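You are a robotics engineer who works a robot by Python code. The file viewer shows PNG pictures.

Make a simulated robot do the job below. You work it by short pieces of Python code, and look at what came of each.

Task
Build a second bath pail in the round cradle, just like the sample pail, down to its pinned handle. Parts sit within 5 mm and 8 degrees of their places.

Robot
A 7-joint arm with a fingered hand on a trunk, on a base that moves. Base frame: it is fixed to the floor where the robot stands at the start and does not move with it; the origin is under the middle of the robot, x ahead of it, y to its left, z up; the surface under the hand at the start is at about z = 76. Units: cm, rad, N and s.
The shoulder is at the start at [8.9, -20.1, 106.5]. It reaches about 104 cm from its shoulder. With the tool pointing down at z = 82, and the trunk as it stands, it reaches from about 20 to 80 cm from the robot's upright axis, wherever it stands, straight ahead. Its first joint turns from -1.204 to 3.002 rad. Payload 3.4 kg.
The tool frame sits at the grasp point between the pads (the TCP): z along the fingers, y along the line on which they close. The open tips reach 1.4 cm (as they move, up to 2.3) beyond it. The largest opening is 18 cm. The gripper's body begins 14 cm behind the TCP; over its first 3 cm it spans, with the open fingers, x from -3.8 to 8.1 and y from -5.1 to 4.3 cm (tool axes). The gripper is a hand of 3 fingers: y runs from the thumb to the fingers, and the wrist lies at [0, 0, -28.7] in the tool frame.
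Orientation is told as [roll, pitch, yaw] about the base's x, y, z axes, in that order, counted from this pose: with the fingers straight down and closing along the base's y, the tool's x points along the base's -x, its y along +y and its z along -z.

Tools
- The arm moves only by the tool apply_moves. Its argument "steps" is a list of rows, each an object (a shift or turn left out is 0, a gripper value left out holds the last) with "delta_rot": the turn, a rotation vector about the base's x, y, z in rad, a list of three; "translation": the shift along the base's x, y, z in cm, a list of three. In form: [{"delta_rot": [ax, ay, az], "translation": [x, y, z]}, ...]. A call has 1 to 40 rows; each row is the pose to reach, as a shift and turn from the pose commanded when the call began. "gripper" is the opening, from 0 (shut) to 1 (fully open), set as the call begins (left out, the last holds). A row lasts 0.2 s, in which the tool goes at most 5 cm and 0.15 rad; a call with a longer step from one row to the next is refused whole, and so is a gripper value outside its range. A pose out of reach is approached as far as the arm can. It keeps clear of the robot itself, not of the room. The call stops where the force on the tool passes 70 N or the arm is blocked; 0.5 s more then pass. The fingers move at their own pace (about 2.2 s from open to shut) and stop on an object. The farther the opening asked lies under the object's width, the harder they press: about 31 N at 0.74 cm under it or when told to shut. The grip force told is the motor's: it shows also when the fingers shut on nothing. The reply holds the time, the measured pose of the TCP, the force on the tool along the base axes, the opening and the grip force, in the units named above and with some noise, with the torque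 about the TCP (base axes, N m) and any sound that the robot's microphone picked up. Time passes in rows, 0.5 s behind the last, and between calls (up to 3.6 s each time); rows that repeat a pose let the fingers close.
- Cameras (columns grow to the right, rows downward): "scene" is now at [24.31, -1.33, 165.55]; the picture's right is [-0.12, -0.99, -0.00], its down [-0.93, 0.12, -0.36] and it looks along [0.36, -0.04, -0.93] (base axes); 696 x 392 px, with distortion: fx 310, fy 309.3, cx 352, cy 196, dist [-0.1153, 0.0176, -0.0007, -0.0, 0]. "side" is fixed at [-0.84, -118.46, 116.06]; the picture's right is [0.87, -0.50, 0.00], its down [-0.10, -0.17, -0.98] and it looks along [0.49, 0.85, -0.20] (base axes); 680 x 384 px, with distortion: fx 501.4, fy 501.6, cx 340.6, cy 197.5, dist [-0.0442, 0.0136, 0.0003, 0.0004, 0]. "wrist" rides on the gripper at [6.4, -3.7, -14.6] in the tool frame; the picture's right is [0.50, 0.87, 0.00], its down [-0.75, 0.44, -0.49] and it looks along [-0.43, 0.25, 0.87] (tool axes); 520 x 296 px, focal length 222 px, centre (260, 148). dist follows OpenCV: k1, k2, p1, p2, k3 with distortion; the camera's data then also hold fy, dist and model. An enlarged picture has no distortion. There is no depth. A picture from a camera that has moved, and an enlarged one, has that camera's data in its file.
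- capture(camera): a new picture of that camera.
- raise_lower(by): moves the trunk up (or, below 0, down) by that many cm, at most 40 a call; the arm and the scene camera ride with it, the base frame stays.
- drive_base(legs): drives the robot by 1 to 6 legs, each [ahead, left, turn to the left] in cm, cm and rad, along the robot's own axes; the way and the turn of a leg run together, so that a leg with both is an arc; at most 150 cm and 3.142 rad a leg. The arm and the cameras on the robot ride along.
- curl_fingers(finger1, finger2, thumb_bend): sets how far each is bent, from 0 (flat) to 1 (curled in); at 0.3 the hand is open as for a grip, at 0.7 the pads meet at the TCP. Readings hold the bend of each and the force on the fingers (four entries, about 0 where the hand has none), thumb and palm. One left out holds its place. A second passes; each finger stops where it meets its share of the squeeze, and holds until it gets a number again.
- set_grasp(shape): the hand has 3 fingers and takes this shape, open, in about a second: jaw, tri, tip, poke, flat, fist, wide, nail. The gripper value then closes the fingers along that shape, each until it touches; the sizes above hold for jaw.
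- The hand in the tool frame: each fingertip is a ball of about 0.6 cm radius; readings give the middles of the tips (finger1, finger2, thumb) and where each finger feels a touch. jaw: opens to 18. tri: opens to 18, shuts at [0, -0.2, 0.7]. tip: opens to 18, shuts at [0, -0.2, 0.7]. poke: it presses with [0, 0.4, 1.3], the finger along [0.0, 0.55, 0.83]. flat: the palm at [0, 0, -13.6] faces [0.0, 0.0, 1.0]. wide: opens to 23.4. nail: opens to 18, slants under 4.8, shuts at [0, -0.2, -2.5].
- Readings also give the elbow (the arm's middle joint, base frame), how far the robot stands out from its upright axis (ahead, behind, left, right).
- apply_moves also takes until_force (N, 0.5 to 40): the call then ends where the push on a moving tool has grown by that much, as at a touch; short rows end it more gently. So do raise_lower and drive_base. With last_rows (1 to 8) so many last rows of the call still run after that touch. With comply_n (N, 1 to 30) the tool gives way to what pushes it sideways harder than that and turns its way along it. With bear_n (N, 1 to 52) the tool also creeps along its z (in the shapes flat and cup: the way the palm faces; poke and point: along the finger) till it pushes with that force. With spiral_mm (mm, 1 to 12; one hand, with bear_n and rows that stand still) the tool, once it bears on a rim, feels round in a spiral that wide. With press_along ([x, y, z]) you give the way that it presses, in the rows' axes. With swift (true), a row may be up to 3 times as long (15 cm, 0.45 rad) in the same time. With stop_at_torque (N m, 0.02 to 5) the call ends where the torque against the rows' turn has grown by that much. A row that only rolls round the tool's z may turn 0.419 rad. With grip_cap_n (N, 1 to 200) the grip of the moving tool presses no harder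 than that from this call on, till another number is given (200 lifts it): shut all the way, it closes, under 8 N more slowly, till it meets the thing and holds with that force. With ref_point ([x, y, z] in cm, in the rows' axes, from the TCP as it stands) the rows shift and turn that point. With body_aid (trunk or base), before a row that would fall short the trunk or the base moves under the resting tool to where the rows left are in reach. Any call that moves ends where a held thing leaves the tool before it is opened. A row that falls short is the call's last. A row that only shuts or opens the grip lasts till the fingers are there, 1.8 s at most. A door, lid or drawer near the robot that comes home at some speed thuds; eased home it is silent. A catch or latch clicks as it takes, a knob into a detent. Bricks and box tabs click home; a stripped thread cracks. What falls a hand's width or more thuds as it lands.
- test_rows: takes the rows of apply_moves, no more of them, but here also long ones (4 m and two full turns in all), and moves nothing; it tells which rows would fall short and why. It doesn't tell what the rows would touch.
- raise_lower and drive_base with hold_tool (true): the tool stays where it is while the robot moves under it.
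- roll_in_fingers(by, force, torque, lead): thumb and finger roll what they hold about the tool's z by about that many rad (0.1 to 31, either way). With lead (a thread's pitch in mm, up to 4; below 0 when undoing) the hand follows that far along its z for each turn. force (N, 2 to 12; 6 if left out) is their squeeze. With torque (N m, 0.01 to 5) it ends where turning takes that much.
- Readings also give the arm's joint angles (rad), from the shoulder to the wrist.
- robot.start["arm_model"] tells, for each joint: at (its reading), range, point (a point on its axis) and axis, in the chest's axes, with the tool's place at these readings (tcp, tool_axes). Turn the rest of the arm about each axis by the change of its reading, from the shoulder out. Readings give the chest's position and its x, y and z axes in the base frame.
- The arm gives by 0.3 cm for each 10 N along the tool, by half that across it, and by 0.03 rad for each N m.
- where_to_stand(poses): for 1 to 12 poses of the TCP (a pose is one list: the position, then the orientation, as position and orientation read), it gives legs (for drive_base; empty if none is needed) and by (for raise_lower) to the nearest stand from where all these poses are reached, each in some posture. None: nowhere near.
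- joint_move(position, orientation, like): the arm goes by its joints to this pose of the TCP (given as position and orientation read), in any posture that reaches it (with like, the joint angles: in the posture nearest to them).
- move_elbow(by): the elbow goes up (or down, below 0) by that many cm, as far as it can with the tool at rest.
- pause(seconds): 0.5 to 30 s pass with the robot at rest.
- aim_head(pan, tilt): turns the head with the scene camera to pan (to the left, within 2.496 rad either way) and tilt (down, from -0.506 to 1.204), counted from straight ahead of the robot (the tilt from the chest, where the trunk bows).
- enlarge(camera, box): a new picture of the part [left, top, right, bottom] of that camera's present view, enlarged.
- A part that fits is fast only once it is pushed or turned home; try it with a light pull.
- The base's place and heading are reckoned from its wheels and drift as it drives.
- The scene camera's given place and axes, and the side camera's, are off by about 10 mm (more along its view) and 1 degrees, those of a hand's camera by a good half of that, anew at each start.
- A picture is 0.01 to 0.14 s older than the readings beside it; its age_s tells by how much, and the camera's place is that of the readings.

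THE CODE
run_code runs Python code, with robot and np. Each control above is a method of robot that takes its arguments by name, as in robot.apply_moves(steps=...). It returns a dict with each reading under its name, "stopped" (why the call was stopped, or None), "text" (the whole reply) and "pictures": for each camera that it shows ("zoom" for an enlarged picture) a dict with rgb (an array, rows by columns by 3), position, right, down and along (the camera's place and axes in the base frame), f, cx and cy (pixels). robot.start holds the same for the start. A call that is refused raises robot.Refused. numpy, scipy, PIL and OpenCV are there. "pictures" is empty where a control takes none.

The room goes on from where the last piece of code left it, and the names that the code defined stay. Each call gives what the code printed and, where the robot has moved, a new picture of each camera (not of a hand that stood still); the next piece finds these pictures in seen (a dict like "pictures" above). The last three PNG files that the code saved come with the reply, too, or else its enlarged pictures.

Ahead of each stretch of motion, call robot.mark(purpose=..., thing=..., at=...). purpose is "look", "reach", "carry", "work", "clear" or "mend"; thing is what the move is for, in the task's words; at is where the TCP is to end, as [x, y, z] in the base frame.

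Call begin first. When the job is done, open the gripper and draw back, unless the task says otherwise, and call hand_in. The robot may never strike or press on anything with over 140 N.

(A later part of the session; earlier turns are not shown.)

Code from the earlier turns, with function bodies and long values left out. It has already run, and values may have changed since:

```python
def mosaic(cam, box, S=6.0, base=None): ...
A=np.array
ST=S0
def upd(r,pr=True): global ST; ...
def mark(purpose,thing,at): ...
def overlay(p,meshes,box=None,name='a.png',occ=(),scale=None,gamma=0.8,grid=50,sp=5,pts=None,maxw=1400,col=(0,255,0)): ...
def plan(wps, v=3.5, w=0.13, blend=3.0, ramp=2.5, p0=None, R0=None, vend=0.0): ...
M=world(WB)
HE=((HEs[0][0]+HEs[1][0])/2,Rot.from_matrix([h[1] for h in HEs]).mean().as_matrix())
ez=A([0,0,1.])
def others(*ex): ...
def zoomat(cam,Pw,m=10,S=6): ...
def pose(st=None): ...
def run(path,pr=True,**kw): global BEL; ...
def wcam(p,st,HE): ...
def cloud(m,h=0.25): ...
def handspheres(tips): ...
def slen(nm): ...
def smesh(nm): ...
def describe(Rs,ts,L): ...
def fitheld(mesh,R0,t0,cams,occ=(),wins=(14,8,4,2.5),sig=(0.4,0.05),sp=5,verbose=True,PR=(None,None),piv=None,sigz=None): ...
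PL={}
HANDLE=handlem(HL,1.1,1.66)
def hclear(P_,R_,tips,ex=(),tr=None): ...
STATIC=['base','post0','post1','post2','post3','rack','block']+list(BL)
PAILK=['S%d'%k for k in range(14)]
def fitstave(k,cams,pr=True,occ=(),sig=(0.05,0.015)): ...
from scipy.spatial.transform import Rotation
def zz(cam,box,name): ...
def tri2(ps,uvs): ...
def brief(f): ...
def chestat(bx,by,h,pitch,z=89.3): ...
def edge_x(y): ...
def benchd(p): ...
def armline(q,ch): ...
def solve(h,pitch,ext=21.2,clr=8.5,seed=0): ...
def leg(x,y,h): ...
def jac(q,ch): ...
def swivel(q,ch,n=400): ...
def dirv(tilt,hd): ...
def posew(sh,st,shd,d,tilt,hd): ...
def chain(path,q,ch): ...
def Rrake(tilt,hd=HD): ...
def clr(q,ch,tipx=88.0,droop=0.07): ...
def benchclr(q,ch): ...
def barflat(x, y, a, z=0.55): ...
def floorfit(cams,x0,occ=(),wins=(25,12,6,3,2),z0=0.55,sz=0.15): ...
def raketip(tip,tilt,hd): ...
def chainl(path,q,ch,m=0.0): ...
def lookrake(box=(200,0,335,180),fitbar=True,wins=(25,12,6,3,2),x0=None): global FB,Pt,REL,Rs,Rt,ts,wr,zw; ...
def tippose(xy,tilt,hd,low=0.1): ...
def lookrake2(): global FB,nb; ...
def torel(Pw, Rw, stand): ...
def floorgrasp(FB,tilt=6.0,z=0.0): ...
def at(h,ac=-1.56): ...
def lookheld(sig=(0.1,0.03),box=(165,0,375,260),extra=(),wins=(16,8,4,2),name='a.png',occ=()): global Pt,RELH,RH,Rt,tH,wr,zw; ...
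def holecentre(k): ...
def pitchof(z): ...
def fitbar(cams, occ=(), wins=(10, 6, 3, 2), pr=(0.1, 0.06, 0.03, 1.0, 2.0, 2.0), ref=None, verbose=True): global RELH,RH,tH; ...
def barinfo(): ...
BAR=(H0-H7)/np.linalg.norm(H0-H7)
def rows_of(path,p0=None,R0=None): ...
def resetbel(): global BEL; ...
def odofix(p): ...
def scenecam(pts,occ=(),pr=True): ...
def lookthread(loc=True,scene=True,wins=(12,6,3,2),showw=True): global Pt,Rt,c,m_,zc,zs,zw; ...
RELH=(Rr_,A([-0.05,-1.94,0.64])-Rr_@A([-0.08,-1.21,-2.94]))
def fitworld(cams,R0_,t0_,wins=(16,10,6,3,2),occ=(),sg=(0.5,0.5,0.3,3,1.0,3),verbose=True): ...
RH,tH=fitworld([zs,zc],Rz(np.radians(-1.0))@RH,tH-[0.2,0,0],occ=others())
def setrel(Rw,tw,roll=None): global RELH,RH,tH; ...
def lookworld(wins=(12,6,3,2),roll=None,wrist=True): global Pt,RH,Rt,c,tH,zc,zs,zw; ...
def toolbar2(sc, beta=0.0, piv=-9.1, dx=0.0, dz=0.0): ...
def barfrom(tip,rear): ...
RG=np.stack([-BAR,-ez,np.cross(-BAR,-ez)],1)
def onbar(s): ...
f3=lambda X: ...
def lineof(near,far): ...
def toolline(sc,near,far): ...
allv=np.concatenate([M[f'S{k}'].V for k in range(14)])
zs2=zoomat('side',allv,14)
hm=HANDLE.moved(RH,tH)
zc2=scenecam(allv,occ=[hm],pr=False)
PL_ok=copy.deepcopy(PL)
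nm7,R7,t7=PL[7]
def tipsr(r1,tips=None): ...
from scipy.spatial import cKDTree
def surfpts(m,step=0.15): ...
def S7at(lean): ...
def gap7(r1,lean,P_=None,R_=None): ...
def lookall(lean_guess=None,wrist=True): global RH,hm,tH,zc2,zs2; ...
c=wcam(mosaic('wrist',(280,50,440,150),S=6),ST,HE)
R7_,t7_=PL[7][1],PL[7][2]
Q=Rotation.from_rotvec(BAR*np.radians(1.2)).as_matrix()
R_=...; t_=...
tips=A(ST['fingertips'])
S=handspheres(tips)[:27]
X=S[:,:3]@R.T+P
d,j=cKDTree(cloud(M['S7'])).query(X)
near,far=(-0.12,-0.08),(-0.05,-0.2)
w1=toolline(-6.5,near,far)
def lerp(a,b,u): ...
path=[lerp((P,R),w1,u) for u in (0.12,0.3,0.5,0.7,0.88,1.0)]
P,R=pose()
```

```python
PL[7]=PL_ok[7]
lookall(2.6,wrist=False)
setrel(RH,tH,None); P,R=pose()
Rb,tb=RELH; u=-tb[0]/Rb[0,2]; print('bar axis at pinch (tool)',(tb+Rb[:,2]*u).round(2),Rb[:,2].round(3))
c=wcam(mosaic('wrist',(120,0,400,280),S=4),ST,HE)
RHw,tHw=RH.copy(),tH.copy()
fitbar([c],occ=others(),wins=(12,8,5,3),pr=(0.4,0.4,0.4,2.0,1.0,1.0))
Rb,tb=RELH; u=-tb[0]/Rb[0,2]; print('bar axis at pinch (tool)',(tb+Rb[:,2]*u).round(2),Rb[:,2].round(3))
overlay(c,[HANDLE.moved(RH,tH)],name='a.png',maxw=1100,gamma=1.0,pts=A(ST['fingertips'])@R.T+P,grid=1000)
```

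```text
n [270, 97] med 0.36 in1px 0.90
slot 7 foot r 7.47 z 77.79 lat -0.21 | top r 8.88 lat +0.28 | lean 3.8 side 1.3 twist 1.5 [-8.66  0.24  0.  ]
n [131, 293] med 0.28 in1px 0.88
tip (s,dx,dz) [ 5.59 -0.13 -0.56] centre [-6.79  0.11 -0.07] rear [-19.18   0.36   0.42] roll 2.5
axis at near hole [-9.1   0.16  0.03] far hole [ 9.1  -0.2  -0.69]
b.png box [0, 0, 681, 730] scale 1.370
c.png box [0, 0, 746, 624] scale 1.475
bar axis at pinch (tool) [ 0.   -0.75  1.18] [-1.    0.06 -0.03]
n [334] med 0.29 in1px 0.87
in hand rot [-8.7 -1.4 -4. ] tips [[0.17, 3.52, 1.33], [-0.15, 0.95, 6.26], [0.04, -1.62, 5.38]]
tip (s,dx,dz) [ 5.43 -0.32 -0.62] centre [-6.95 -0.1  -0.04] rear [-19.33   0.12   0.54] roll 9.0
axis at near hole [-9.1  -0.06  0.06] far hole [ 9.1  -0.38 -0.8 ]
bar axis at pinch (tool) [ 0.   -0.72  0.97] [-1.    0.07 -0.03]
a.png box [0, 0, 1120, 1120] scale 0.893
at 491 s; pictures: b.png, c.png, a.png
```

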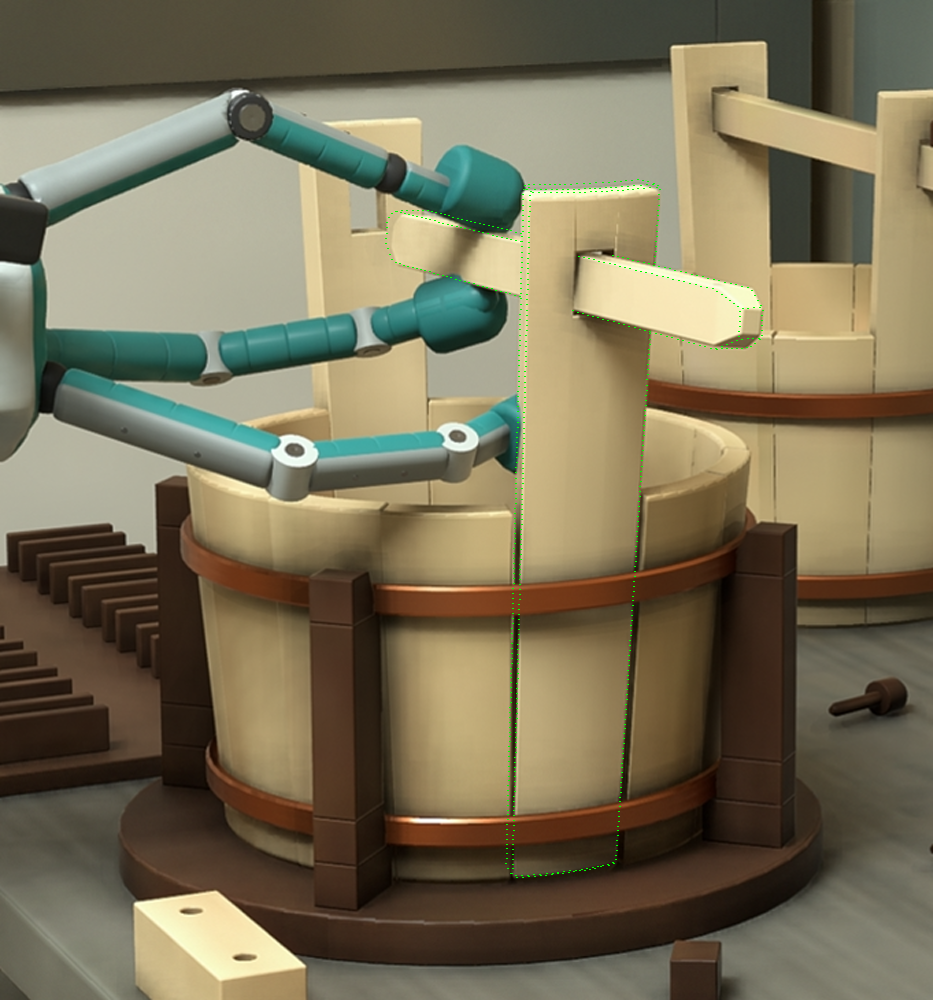

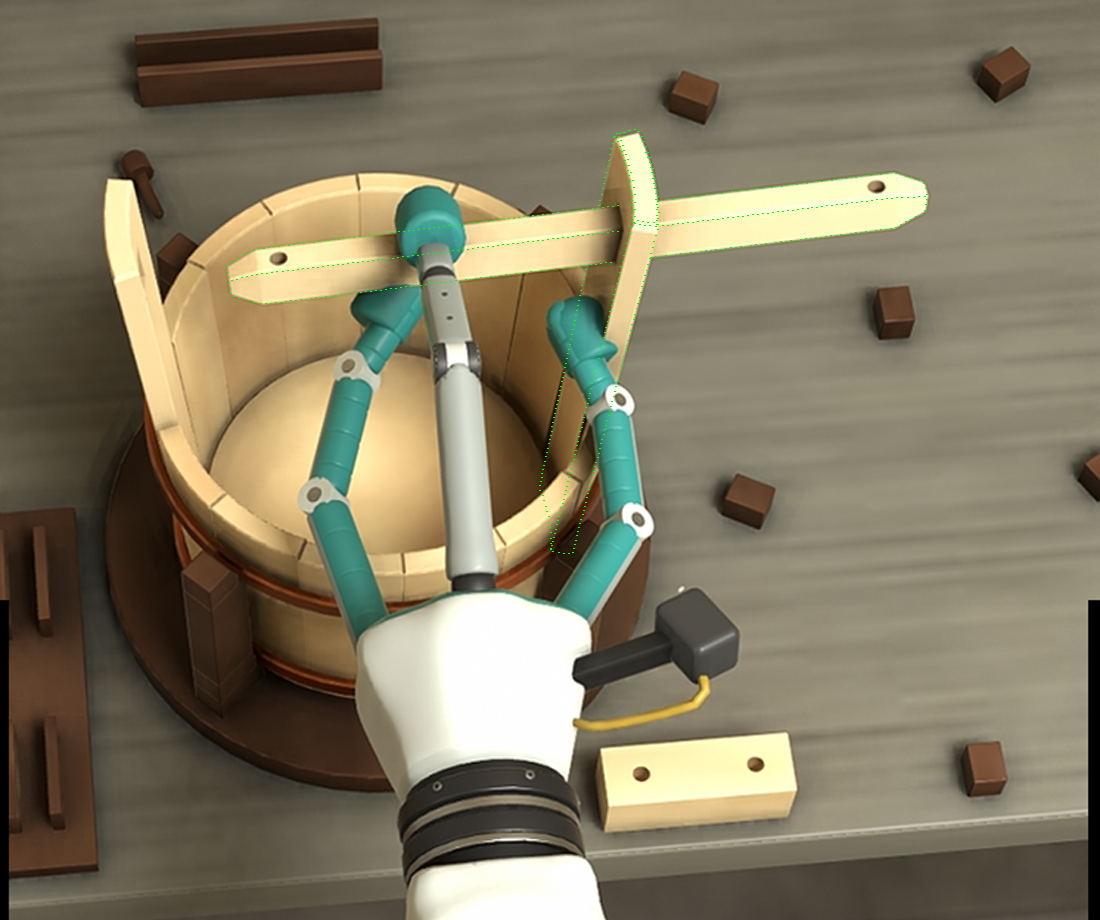

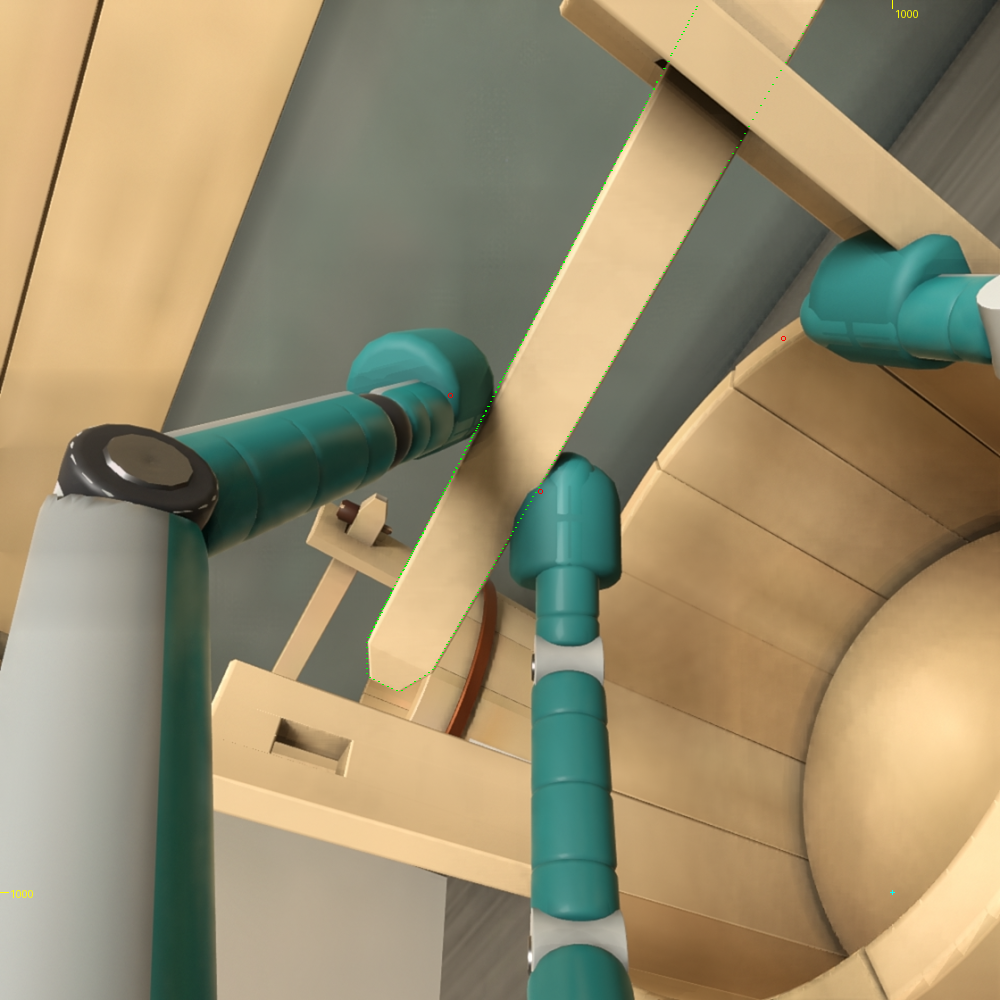

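```python
RH,tH=RHw,tHw; setrel(RH,tH,0.0)
mark('mend','handle',pose()[0])
r=upd(robot.curl_fingers(finger1=0.708,finger2=0.708,thumb_bend=0.60))
print(ST['bend'])
```

```text
t 492.9 stop None 
 pos [52.63, -2.4, 95.22] ori [-1.572, -0.019, 1.539] F [-0.3, 0.3, 1.0] M [0.0, 0.0, 0.04] w 4.15 gf 0.0 
 tips [[2.4, 1.3, 0.84], [-0.58, 0.31, 0.63], [0.04, -3.76, 1.1]] ff [0.0, 0.0, 0.0, 0.1, 0.0, 0.0] 
 q [0.728, 0.663, -1.208, 1.92, -0.764, -1.164, -1.529] elbow [6.7, -32.67, 91.63]
 extra {'mean force': [-0.01, 0.06, -0.07]}
[0.6, 0.7, 0.6]
at 493 s; pictures: scene, wrist, side
```

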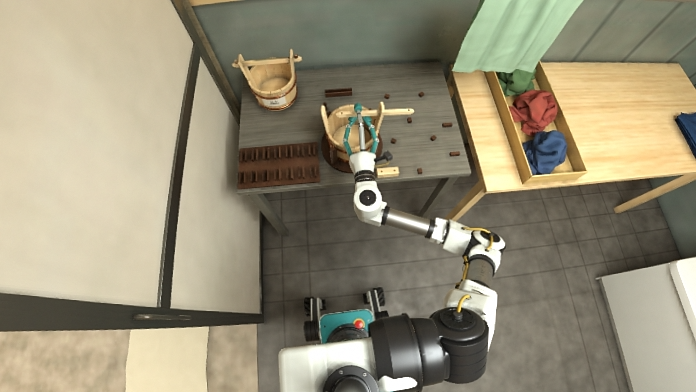

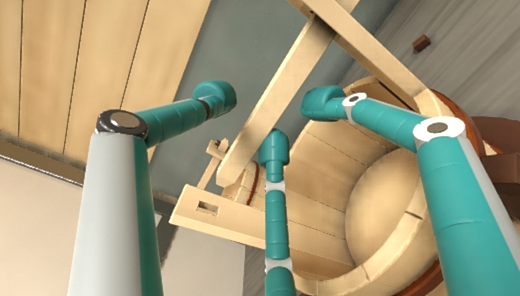

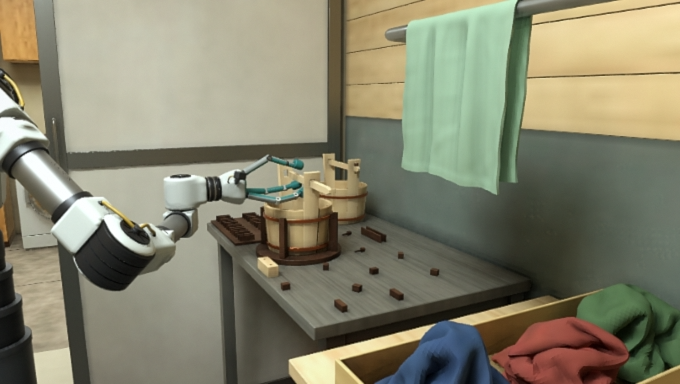

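```python
lookall(5.0,wrist=False)
setrel(RH,tH,0.0); P,R=pose()
def atpinch():
    Rb,tb=RELH; u=-tb[0]/Rb[0,2]; print('bar axis at pinch (tool)',(tb+Rb[:,2]*u).round(2),Rb[:,2].round(3),'pinch ahead of centre',round(u,2))
atpinch()
c=wcam(mosaic('wrist',(120,0,400,280),S=4),ST,HE)
RHw,tHw=RH.copy(),tH.copy()
fitbar([c],occ=others(),wins=(12,8,5,3),pr=(0.4,0.4,0.4,1.0,1.0,1.0)); atpinch()
overlay(c,[HANDLE.moved(RH,tH)],name='a.png',maxw=1100,gamma=1.0,pts=A(ST['fingertips'])@R.T+P,grid=1000)
```

```text
n [249, 116] med 0.30 in1px 0.88
slot 7 foot r 7.45 z 77.79 lat -0.22 | top r 9.27 lat -0.18 | lean 4.9 side 0.1 twist 0.4 [-8.99 -0.16  0.  ]
n [65, 131] med 0.72 in1px 0.67
tip (s,dx,dz) [ 6.3   0.14 -0.41] centre [-6.09  0.28 -0.1 ] rear [-18.48   0.42   0.2 ] roll -1.8
axis at near hole [-9.1   0.31 -0.03] far hole [ 9.1   0.11 -0.48]
b.png box [0, 0, 681, 730] scale 1.370
c.png box [0, 0, 754, 623] scale 1.459
bar axis at pinch (tool) [ 0.   -0.8   1.39] [-1.    0.05 -0.02] pinch ahead of centre 4.6
n [341] med 0.28 in1px 0.96
in hand rot [ 3.1 -0.3  0.2] tips [[-0.72, 2.17, 2.11], [-0.86, 1.18, 5.09], [-0.18, -2.86, 4.48]]
tip (s,dx,dz) [6.39 0.32 0.08] centre [-6.    0.22 -0.22] rear [-18.4    0.12  -0.51] roll -2.8
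axis at near hole [-9.1   0.2  -0.29] far hole [9.1  0.35 0.15]
bar axis at pinch (tool) [ 0.   -0.92  1.43] [-1.   -0.   -0.01] pinch ahead of centre 4.51
a.png box [0, 0, 1120, 1120] scale 0.893
at 493 s; pictures: b.png, c.png, a.png
```

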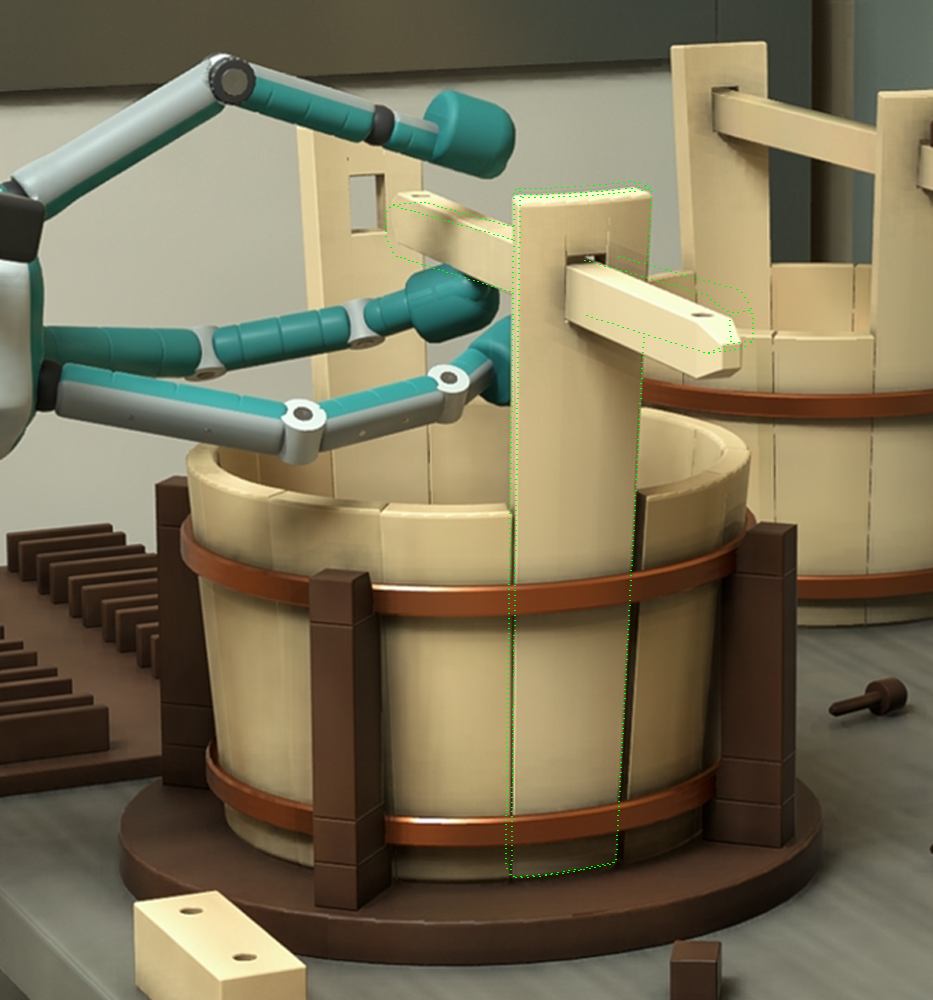

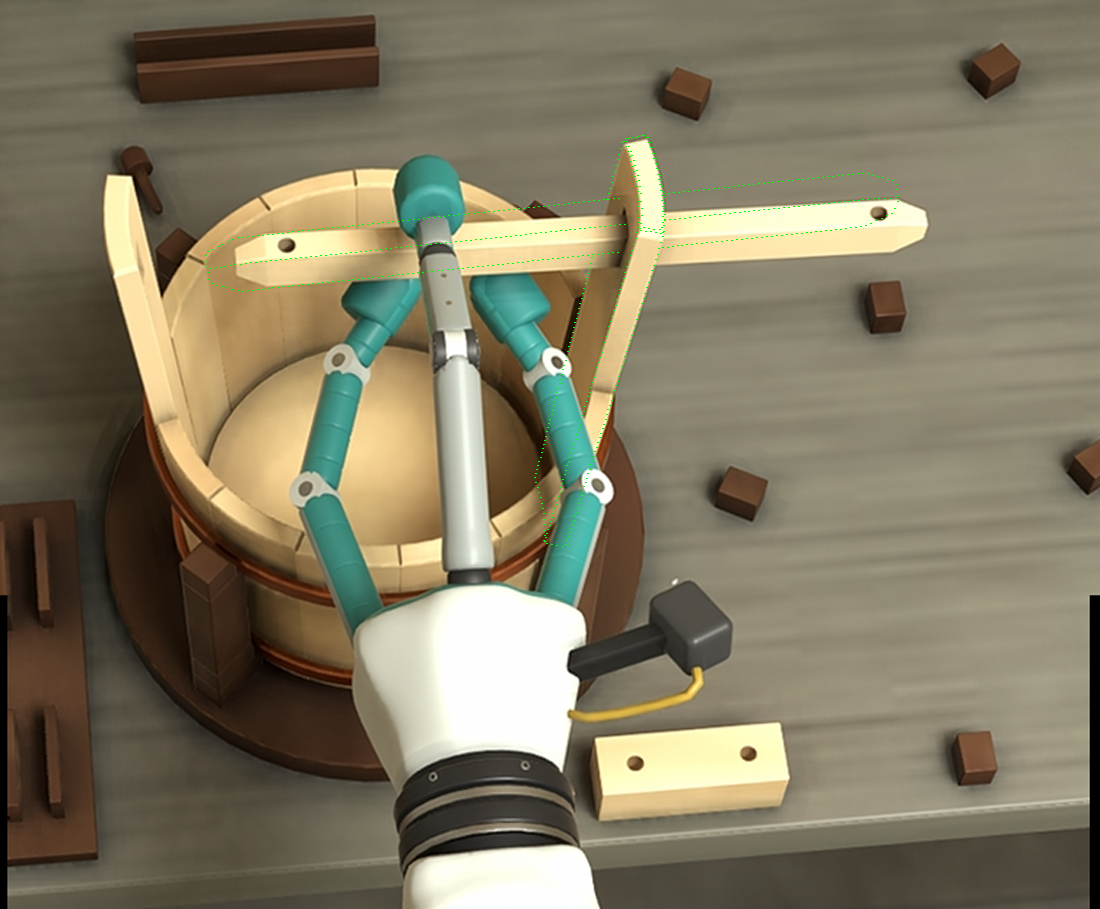

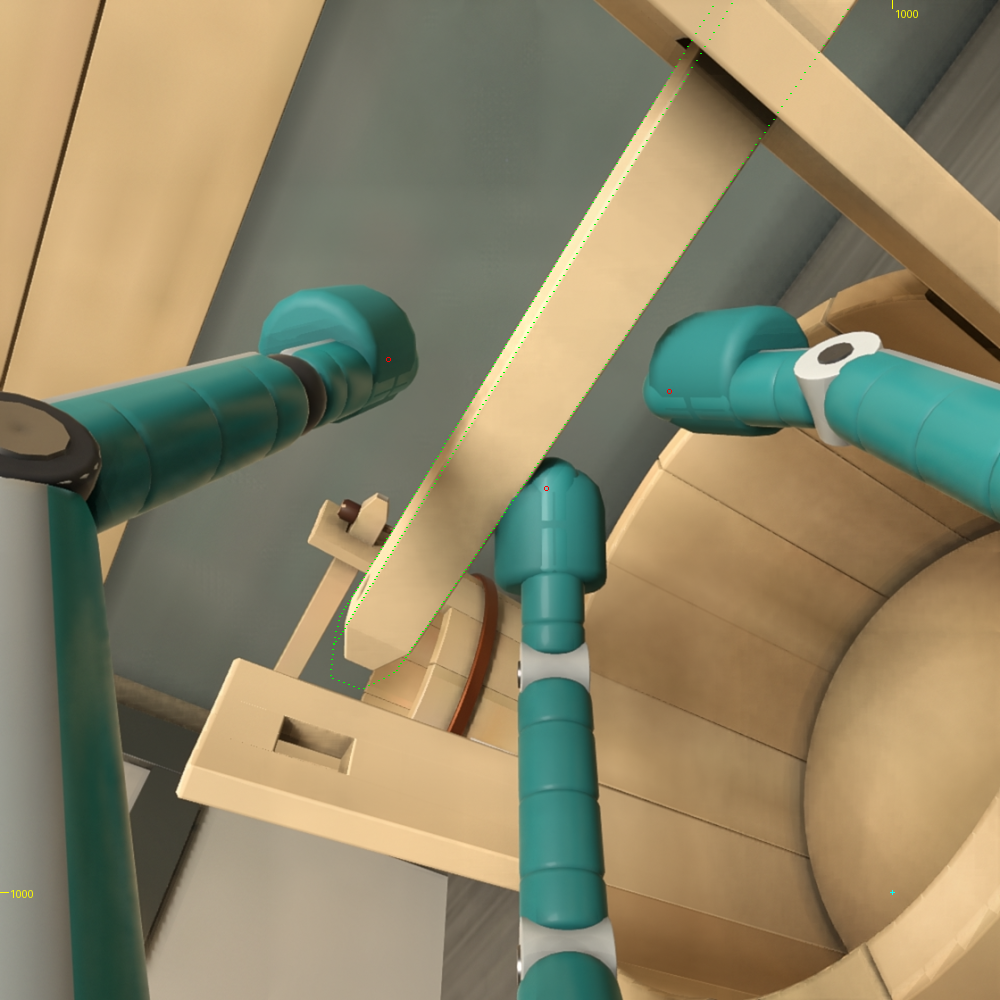

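```python
Rw,tw=barfrom((5.3,0.1,0.05),(-19.5,-0.35,-0.3))
RH,tH=fitworld([zs2,zc2],Rw,tw,wins=(12,8,5,3,2),occ=others()); barinfo()
hm=HANDLE.moved(RH,tH)
overlay(zs2,[M['S7'],hm],box=(200,70,600,330),name='b.png',maxw=1100,gamma=1.0,grid=1000)
overlay(zc2,[M['S7'],hm],box=(50,80,680,260),name='c.png',maxw=1300,gamma=1.0,grid=1000)
RHw,tHw=RH.copy(),tH.copy()
setrel(RH,tH,0.0); atpinch()
fitbar([c],occ=others(),wins=(10,6,4,3),pr=(0.3,0.3,0.3,0.5,1.0,1.0)); atpinch()
overlay(c,[HANDLE.moved(RH,tH)],name='a.png',maxw=1000,gamma=1.0,pts=A(ST['fingertips'])@R.T+P,grid=1000)
```

```text
n [167, 286] med 0.27 in1px 0.93
tip (s,dx,dz) [ 5.29 -0.13  0.17] centre [-7.1  -0.28 -0.11] rear [-19.49  -0.43  -0.39] roll -2.8
axis at near hole [-9.1  -0.31 -0.16] far hole [ 9.1  -0.08  0.26]
b.png box [200, 70, 600, 330] scale 2.750
c.png box [50, 80, 680, 260] scale 2.063
bar axis at pinch (tool) [ 0.   -1.04  0.95] [-1. -0. -0.] pinch ahead of centre 5.61
n [356] med 0.18 in1px 0.88
in hand rot [0.1 0.2 0.1] tips [[-0.27, 2.29, 3.03], [-0.49, 1.3, 6.01], [-0.01, -2.77, 5.4]]
tip (s,dx,dz) [5.47 0.06 0.13] centre [-6.93 -0.14 -0.15] rear [-19.32  -0.34  -0.42] roll 0.2
axis at near hole [-9.1  -0.18 -0.2 ] far hole [9.1  0.12 0.21]
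bar axis at pinch (tool) [ 0.   -0.99  1.11] [-1. -0.  0.] pinch ahead of centre 5.43
a.png box [0, 0, 1120, 1120] scale 0.893
at 493 s; pictures: b.png, c.png, a.png
```

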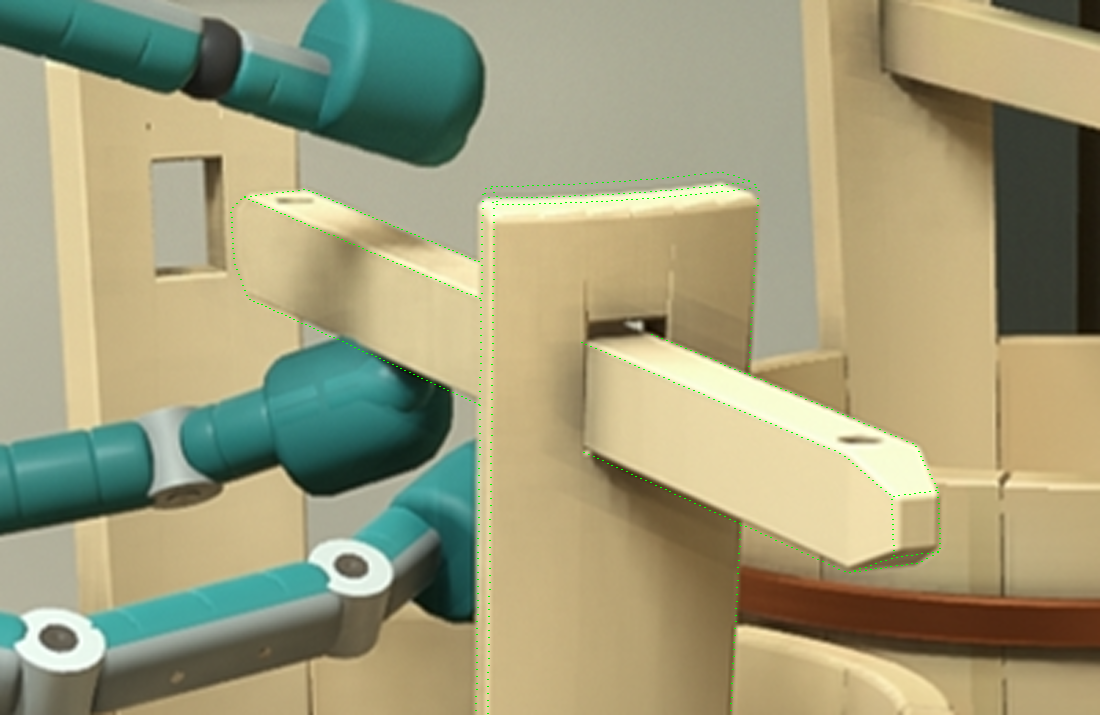

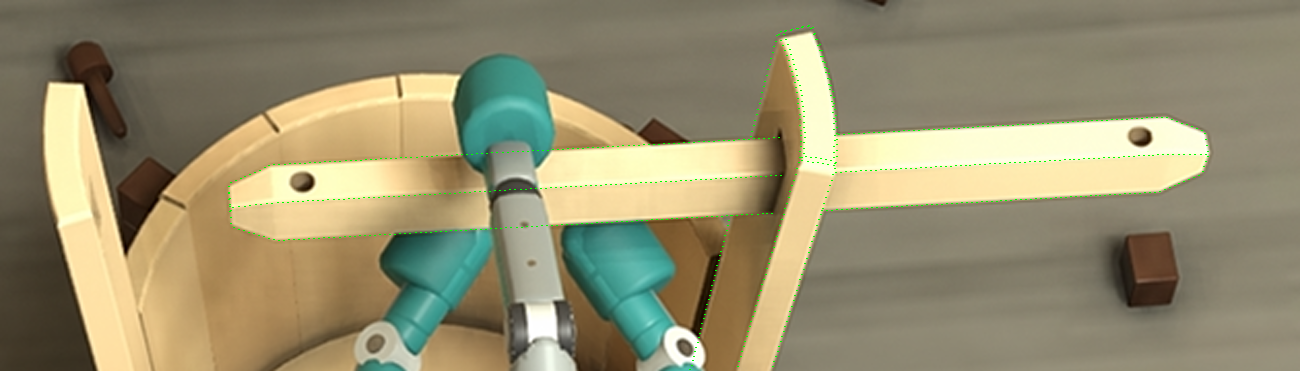

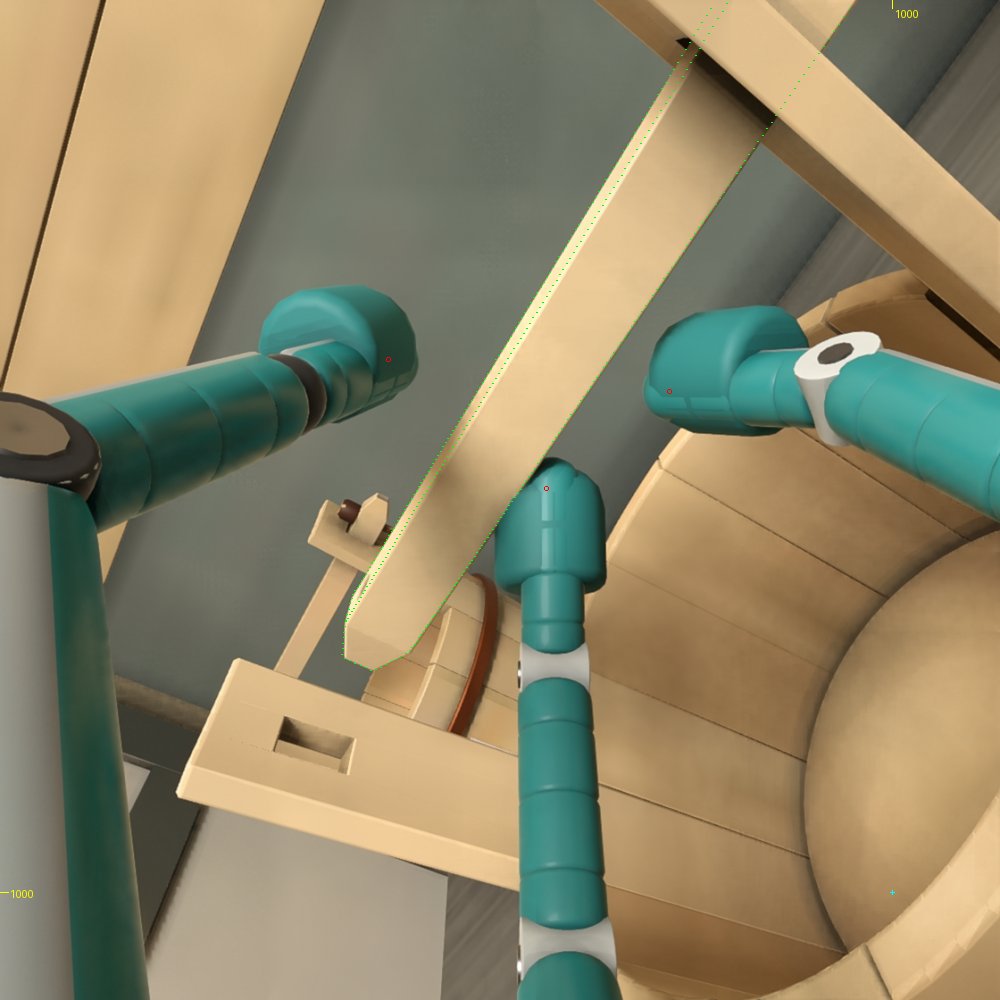

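```python
PL[7]=(nm7,PL[7][1],PL[7][2]-ez*0.14); M['S7']=smesh(nm7).moved(PL[7][1],PL[7][2])
RH,tH=RHw.copy(),tHw.copy(); setrel(RH,tH,0.0)
P,R=pose(); tips=A(ST['fingertips'])
print(f3(P),np.degrees(Rotation.from_matrix(R@RG.T).as_rotvec()).round(2))
def pitched(Pt,Rt,deg):
    Q=Rotation.from_rotvec(BAR*np.radians(deg)).as_matrix(); o=Pt+Rt[:,2]*0.7
    return o+Q@(Pt-o),Q@Rt
# new grip: 3.9 ahead of the centre; bar axis at tool z 0.62 (wrist and fixed cameras averaged: now 1.03)
bdir=RH[:,2].copy(); bdir[2]=0; bdir/=np.linalg.norm(bdir)
RG2=np.stack([-bdir,-ez,np.cross(-bdir,-ez)],1)
Pg=onbar(-3.2); Pg[2]=96.25-0.13
Pg=Pg-RG2@np.array([0,-0.97,0.62-0.08])
print(f3(Pg),(Pg-P).round(2))
w1=pitched(P-ez*2.15,R,6); w2=pitched(Pg-ez*2.0,RG2,6)
print(w1[1][:,2].round(2))
path=plan([w1,w2,(Pg,RG2)],v=0.7,w=0.04,blend=0.35,ramp=1.0)
for p_,R_ in path: print(f3(p_),hclear(p_,R_,tips))
```

```text
[-1.46 -1.17 -1.02] [ 1.19  0.25 -0.72]
[-3.19 -0.77 -1.1 ] [ 0.33 -1.75 -0.08]
[ 0.99 -0.05 -0.11]
[-1.46 -1.17 -1.43] (np.float64(1.68), 'S5', np.float64(14.45))
[-1.46 -1.17 -2.11] (np.float64(1.2), 'S5', np.float64(14.11))
[-1.46 -1.17 -2.8 ] (np.float64(0.69), 'S5', np.float64(13.68))
[-1.92 -1.06 -3.07] (np.float64(0.54), 'S5', np.float64(13.54))
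[-2.59 -0.91 -3.05] (np.float64(0.66), 'S6', np.float64(13.6))
[-3.18 -0.77 -2.88] (np.float64(0.55), 'S7', np.float64(13.73))
[-3.19 -0.77 -2.2 ] (np.float64(0.55), 'S7', np.float64(14.14))
[-3.19 -0.77 -1.51] (np.float64(0.51), 'S7', np.float64(14.32))
[-3.19 -0.77 -1.1 ] (np.float64(0.47), 'S7', np.float64(14.35))
at 493 s; pictures: none, as the robot has not moved
```

```python
Pg=onbar(-2.9); Pg[2]=96.25-0.15
Pg=Pg-RG2@np.array([0,-0.97,0.54])
w2=pitched(Pg-ez*2.05,RG2,6)
path=plan([w1,w2,(Pg,RG2)],v=0.55,w=0.04,blend=0.25,ramp=1.0)
mark('mend','handle',Pg)
r=run(path)
Rw,tw=barfrom((5.3,-0.13,0.0),(-19.5,-0.4,-0.25)); setrel(Rw,tw,0.0)
lookall(wrist=False)
RHw,tHw=RH.copy(),tH.copy()
setrel(RH,tH,0.0); atpinch(); P,R=pose()
c=wcam(mosaic('wrist',(120,0,400,280),S=4),ST,HE)
fitbar([c],occ=others(),wins=(10,6,4,3),pr=(0.3,0.3,0.3,0.5,1.0,1.0)); atpinch()
overlay(c,[HANDLE.moved(RH,tH)],name='a.png',maxw=1000,gamma=1.0,pts=A(ST['fingertips'])@R.T+P,grid=1000)
```

```text
t 495.7 stop None 
 pos [53.08, -3.78, 94.84] ori [-1.574, 0.002, 1.54] F [0.6, -0.2, 0.6] M [0.03, 0.01, 0.02] w 1.87 gf 0.1 
 tips [[0.61, 0.31, 0.76], [-0.58, 0.31, 0.63], [0.03, -2.95, 0.77]] ff [0.1, 0.1, 0.0, 0.0, 0.0, 0.1] 
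 q [0.723, 0.695, -1.196, 1.915, -0.766, -1.134, -1.529] elbow [5.95, -33.2, 92.11]
 extra {"joints allow a turn about the tool's z of": [4.014, -2.269]}
n [260, 111] med 0.36 in1px 0.85
slot 7 foot r 7.28 z 77.78 lat -0.18 | top r 9.46 lat -0.00 | lean 5.8 side 0.5 twist -0.4 [-9.14 -0.    0.  ]
n [146, 288] med 0.29 in1px 0.90
tip (s,dx,dz) [ 5.13  0.32 -0.06] centre [-7.26 -0.11 -0.18] rear [-19.64  -0.54  -0.29] roll -2.7
axis at near hole [-9.1  -0.17 -0.19] far hole [ 9.1   0.46 -0.02]
b.png box [0, 0, 681, 730] scale 1.370
c.png box [0, 0, 759, 614] scale 1.449
bar axis at pinch (tool) [ 0.   -0.99  0.81] [-1.   -0.01  0.02] pinch ahead of centre 4.36
n [354] med 0.18 in1px 0.85
in hand rot [-0.1  1.7  0.5] tips [[-0.18, 1.34, 3.68], [-0.34, 1.35, 4.86], [-0.19, -1.92, 4.29]]
tip (s,dx,dz) [ 5.18  0.52 -0.02] centre [-7.21  0.01 -0.13] rear [-19.59  -0.51  -0.23] roll 0.1
axis at near hole [-9.1  -0.07 -0.14] far hole [9.1  0.69 0.01]
bar axis at pinch (tool) [ 0.   -1.03  0.96] [-1.   -0.01  0.03] pinch ahead of centre 4.3
a.png box [0, 0, 1120, 1120] scale 0.893
at 496 s; pictures: scene, wrist, side, b.png, c.png, a.png
```

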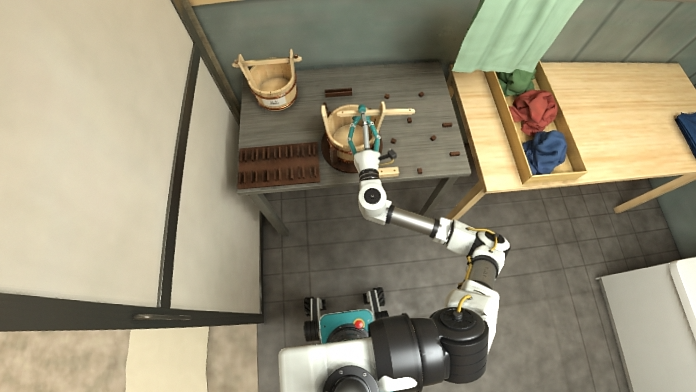

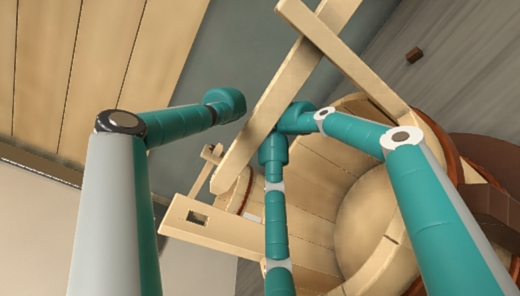

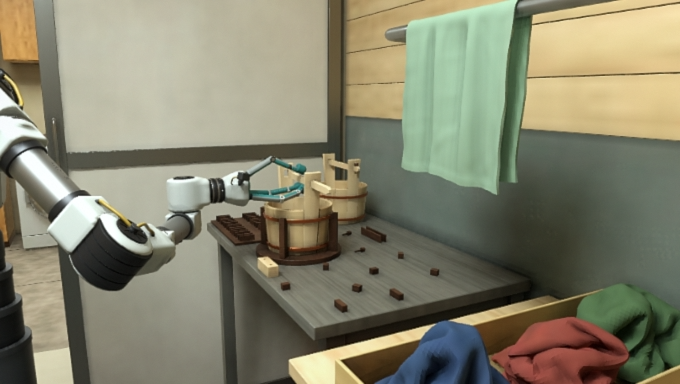

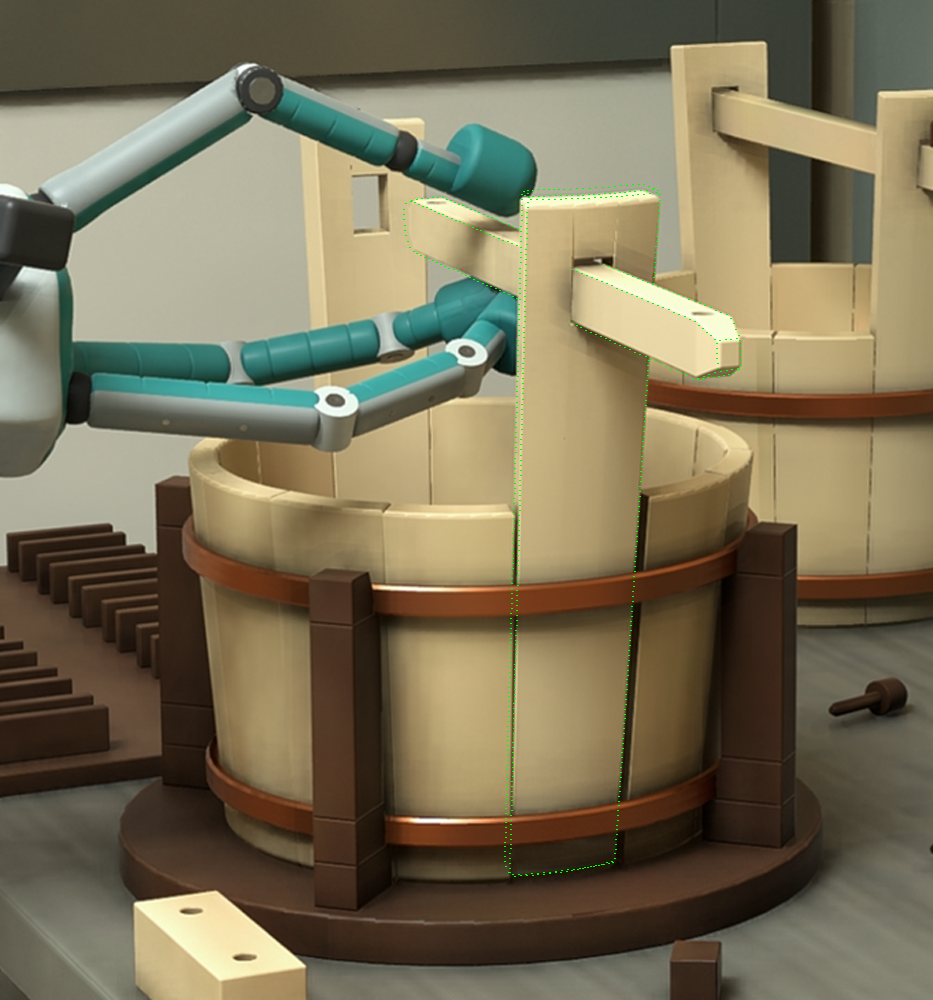

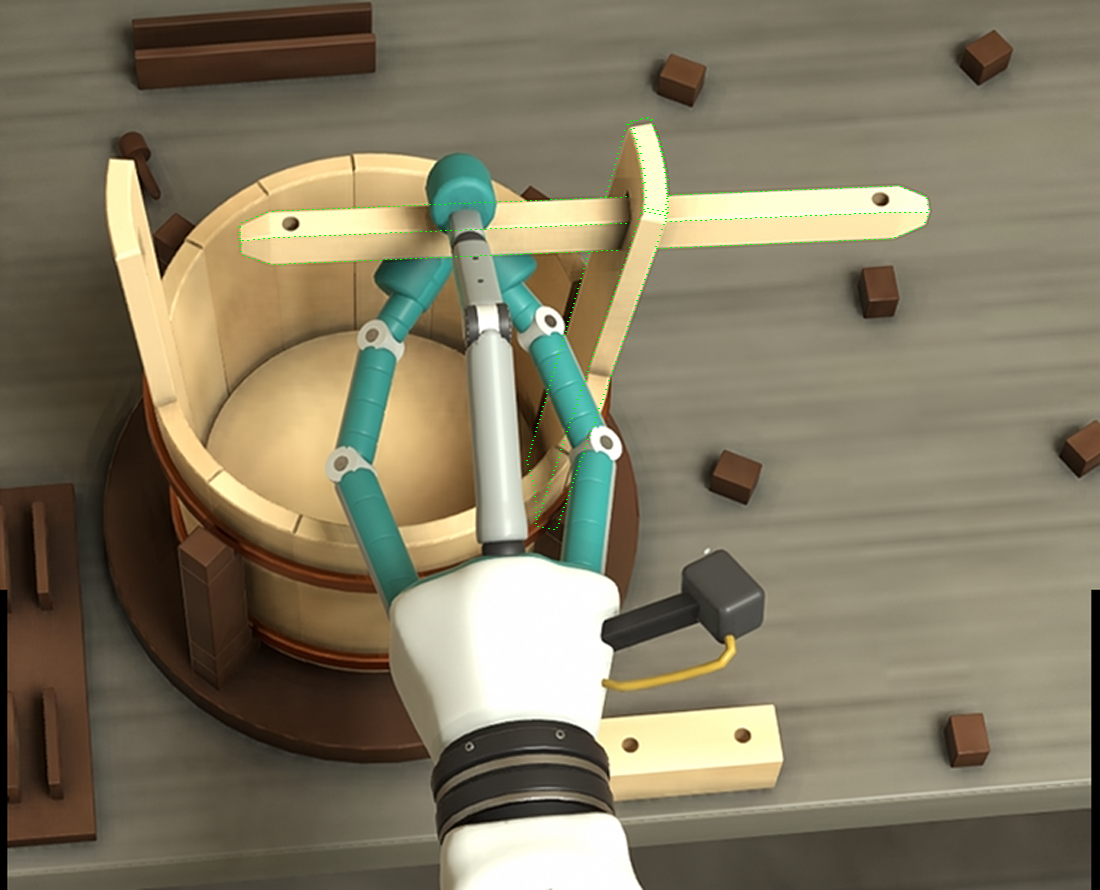

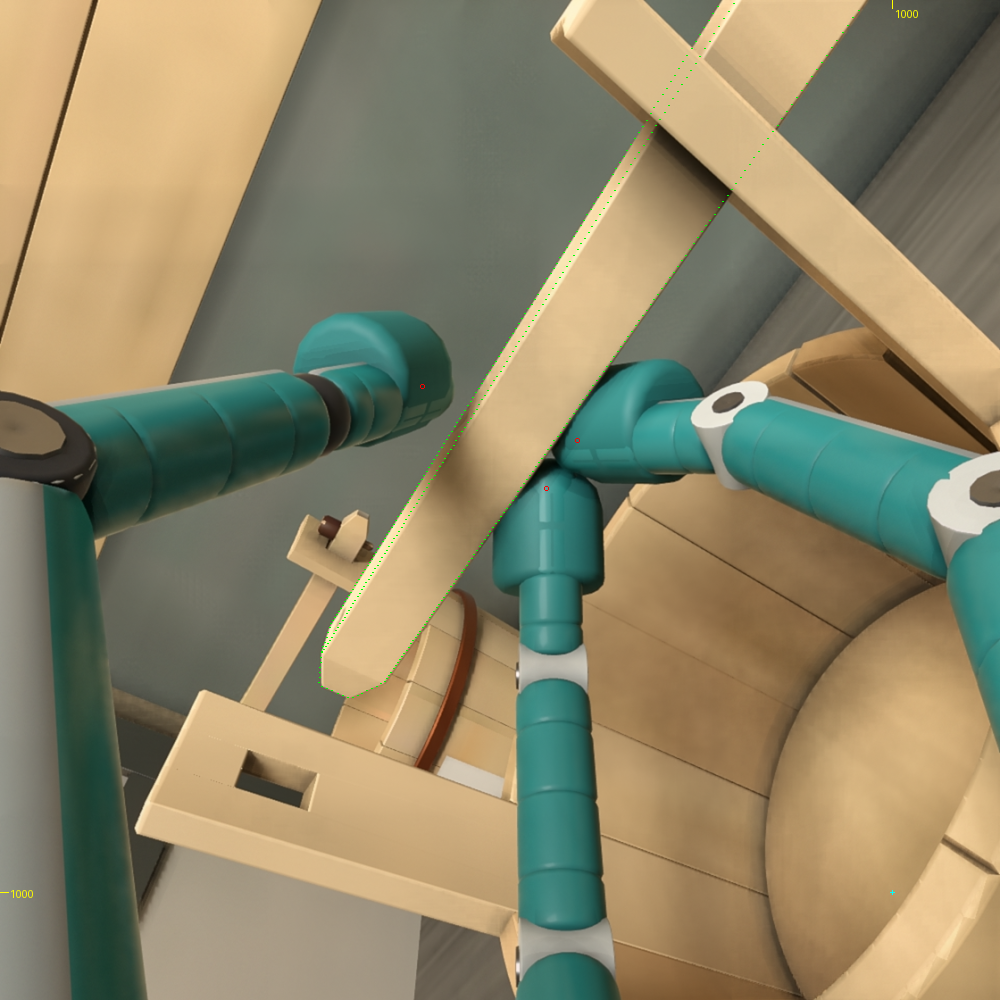

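```python
RH,tH=RHw.copy(),tHw.copy(); setrel(RH,tH,0.0)
P,R=pose()
mark('reach','handle',P)
P1=P+ez*0.08
r=run([(P1,R)]*4,gripper=0.7/23.4,grip_cap_n=12)
hm=HANDLE.moved(RH,tH)
zs2=zoomat('side',allv,14)
_pk=PAILK; PAILK=[]
zc2=scenecam(np.r_[allv,hm.V],occ=[hm],pr=True); PAILK=_pk
for k in (0,1,2,3,4,5,6,7,8,9,10,11,12,13):
    print(k,'was',describe(PL_ok[k][1],PL_ok[k][2],slen(PL_ok[k][0])))
    fitstave(k,[zs2,zc2],occ=[hm],sig=(0.1,0.02))
overlay(zs2,[M[k] for k in PAILK],name='b.png',maxw=1100,gamma=1.0,grid=1000)
overlay(zc2,[M[k] for k in PAILK+STATIC],name='c.png',maxw=1200,gamma=1.0,grid=1000)
```

```text
t 497.0 stop None 
 pos [53.13, -3.79, 95.0] ori [-1.575, 0.001, 1.539] F [-0.7, -0.6, -0.2] M [-0.02, 0.0, 0.0] w 1.88 gf 11.9 
 tips [[0.3, 0.32, 0.62], [-0.42, 0.33, 0.55], [-0.07, -2.02, 0.68]] ff [0.0, 0.0, 0.0, 0.1, 11.5, 0.0] 
 q [0.724, 0.693, -1.194, 1.915, -0.766, -1.134, -1.531] elbow [5.95, -33.2, 92.11]
 extra {'mean force': [0.09, 0.07, 0.07], 'touch': [None, None, [0.0, -1.71, 0.53]], "joints allow a turn about the tool's z of": [4.014, -2.269]}
n [602] med 0.39 in1px 0.85
cam shift [ 0.43 -0.12 -0.12] [ 0.05 -0.03 -0.2 ]
0 was slot 0 foot r 7.39 z 77.65 lat -0.03 | top r 9.38 lat +0.13 | lean 5.3 side 0.4 twist 0.3
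slot 0 foot r 7.53 z 77.65 lat +0.01 | top r 9.09 lat -0.02 | lean 4.2 side -0.1 twist -0.0
1 was slot 1 foot r 7.45 z 77.62 lat +0.01 | top r 8.49 lat +0.06 | lean 5.0 side 0.2 twist -0.1
slot 1 foot r 7.49 z 77.61 lat -0.02 | top r 8.38 lat +0.04 | lean 4.3 side 0.3 twist 0.7
2 was slot 2 foot r 7.47 z 77.63 lat +0.04 | top r 8.47 lat +0.04 | lean 4.8 side -0.0 twist 0.6
slot 2 foot r 7.50 z 77.63 lat +0.01 | top r 8.43 lat +0.05 | lean 4.4 side 0.2 twist 0.3
3 was slot 3 foot r 7.51 z 77.56 lat -0.13 | top r 8.50 lat -0.05 | lean 4.8 side 0.3 twist -0.1
slot 3 foot r 7.47 z 77.59 lat -0.16 | top r 8.43 lat -0.05 | lean 4.6 side 0.6 twist 0.9
4 was slot 4 foot r 7.49 z 77.61 lat -0.05 | top r 8.53 lat +0.06 | lean 5.0 side 0.6 twist 0.0
slot 4 foot r 7.33 z 77.63 lat -0.14 | top r 8.48 lat +0.02 | lean 5.6 side 0.7 twist 0.5
5 was slot 5 foot r 7.51 z 77.62 lat -0.03 | top r 8.48 lat +0.02 | lean 4.7 side 0.3 twist 1.6
slot 5 foot r 7.28 z 77.63 lat -0.24 | top r 8.46 lat -0.14 | lean 5.7 side 0.5 twist -0.4
6 was slot 6 foot r 7.33 z 77.62 lat -0.07 | top r 8.60 lat -0.02 | lean 6.1 side 0.2 twist -0.0
slot 6 foot r 7.05 z 77.66 lat -0.15 | top r 8.59 lat -0.18 | lean 7.4 side -0.1 twist -0.2
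7 was slot 7 foot r 7.44 z 77.65 lat -0.09 | top r 9.37 lat -0.22 | lean 5.2 side -0.4 twist -0.1
slot 7 foot r 7.27 z 77.81 lat -0.19 | top r 9.69 lat -0.14 | lean 6.5 side 0.1 twist -0.1
8 was slot 8 foot r 7.42 z 77.64 lat +0.05 | top r 8.50 lat +0.04 | lean 5.2 side -0.1 twist 0.2
slot 8 foot r 7.33 z 77.62 lat +0.14 | top r 8.56 lat +0.18 | lean 5.9 side 0.2 twist -1.2
9 was slot 9 foot r 7.41 z 77.62 lat +0.05 | top r 8.40 lat +0.03 | lean 4.8 side -0.1 twist -0.7
slot 9 foot r 7.38 z 77.62 lat +0.14 | top r 8.55 lat +0.22 | lean 5.7 side 0.4 twist 1.7
10 was slot 10 foot r 7.43 z 77.60 lat +0.08 | top r 8.42 lat +0.02 | lean 4.8 side -0.3 twist -0.4
slot 10 foot r 7.47 z 77.61 lat +0.07 | top r 8.52 lat +0.06 | lean 5.1 side -0.1 twist 0.1
11 was slot 11 foot r 7.44 z 77.61 lat +0.14 | top r 8.42 lat +0.09 | lean 4.7 side -0.2 twist -0.2
slot 11 foot r 7.43 z 77.62 lat -0.00 | top r 8.50 lat +0.12 | lean 5.1 side 0.6 twist -0.2
12 was slot 12 foot r 7.49 z 77.54 lat +0.06 | top r 8.46 lat +0.07 | lean 4.6 side 0.1 twist 0.5
slot 12 foot r 7.55 z 77.54 lat +0.11 | top r 8.50 lat +0.02 | lean 4.6 side -0.5 twist 0.8
13 was slot 13 foot r 7.48 z 77.59 lat +0.08 | top r 8.48 lat +0.07 | lean 4.8 side -0.1 twist 0.1
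slot 13 foot r 7.56 z 77.58 lat +0.10 | top r 8.40 lat +0.02 | lean 4.1 side -0.4 twist 0.6
b.png box [0, 0, 681, 730] scale 1.370
c.png box [0, 0, 763, 617] scale 1.573
at 497 s; pictures: scene, wrist, side, b.png, c.png
```

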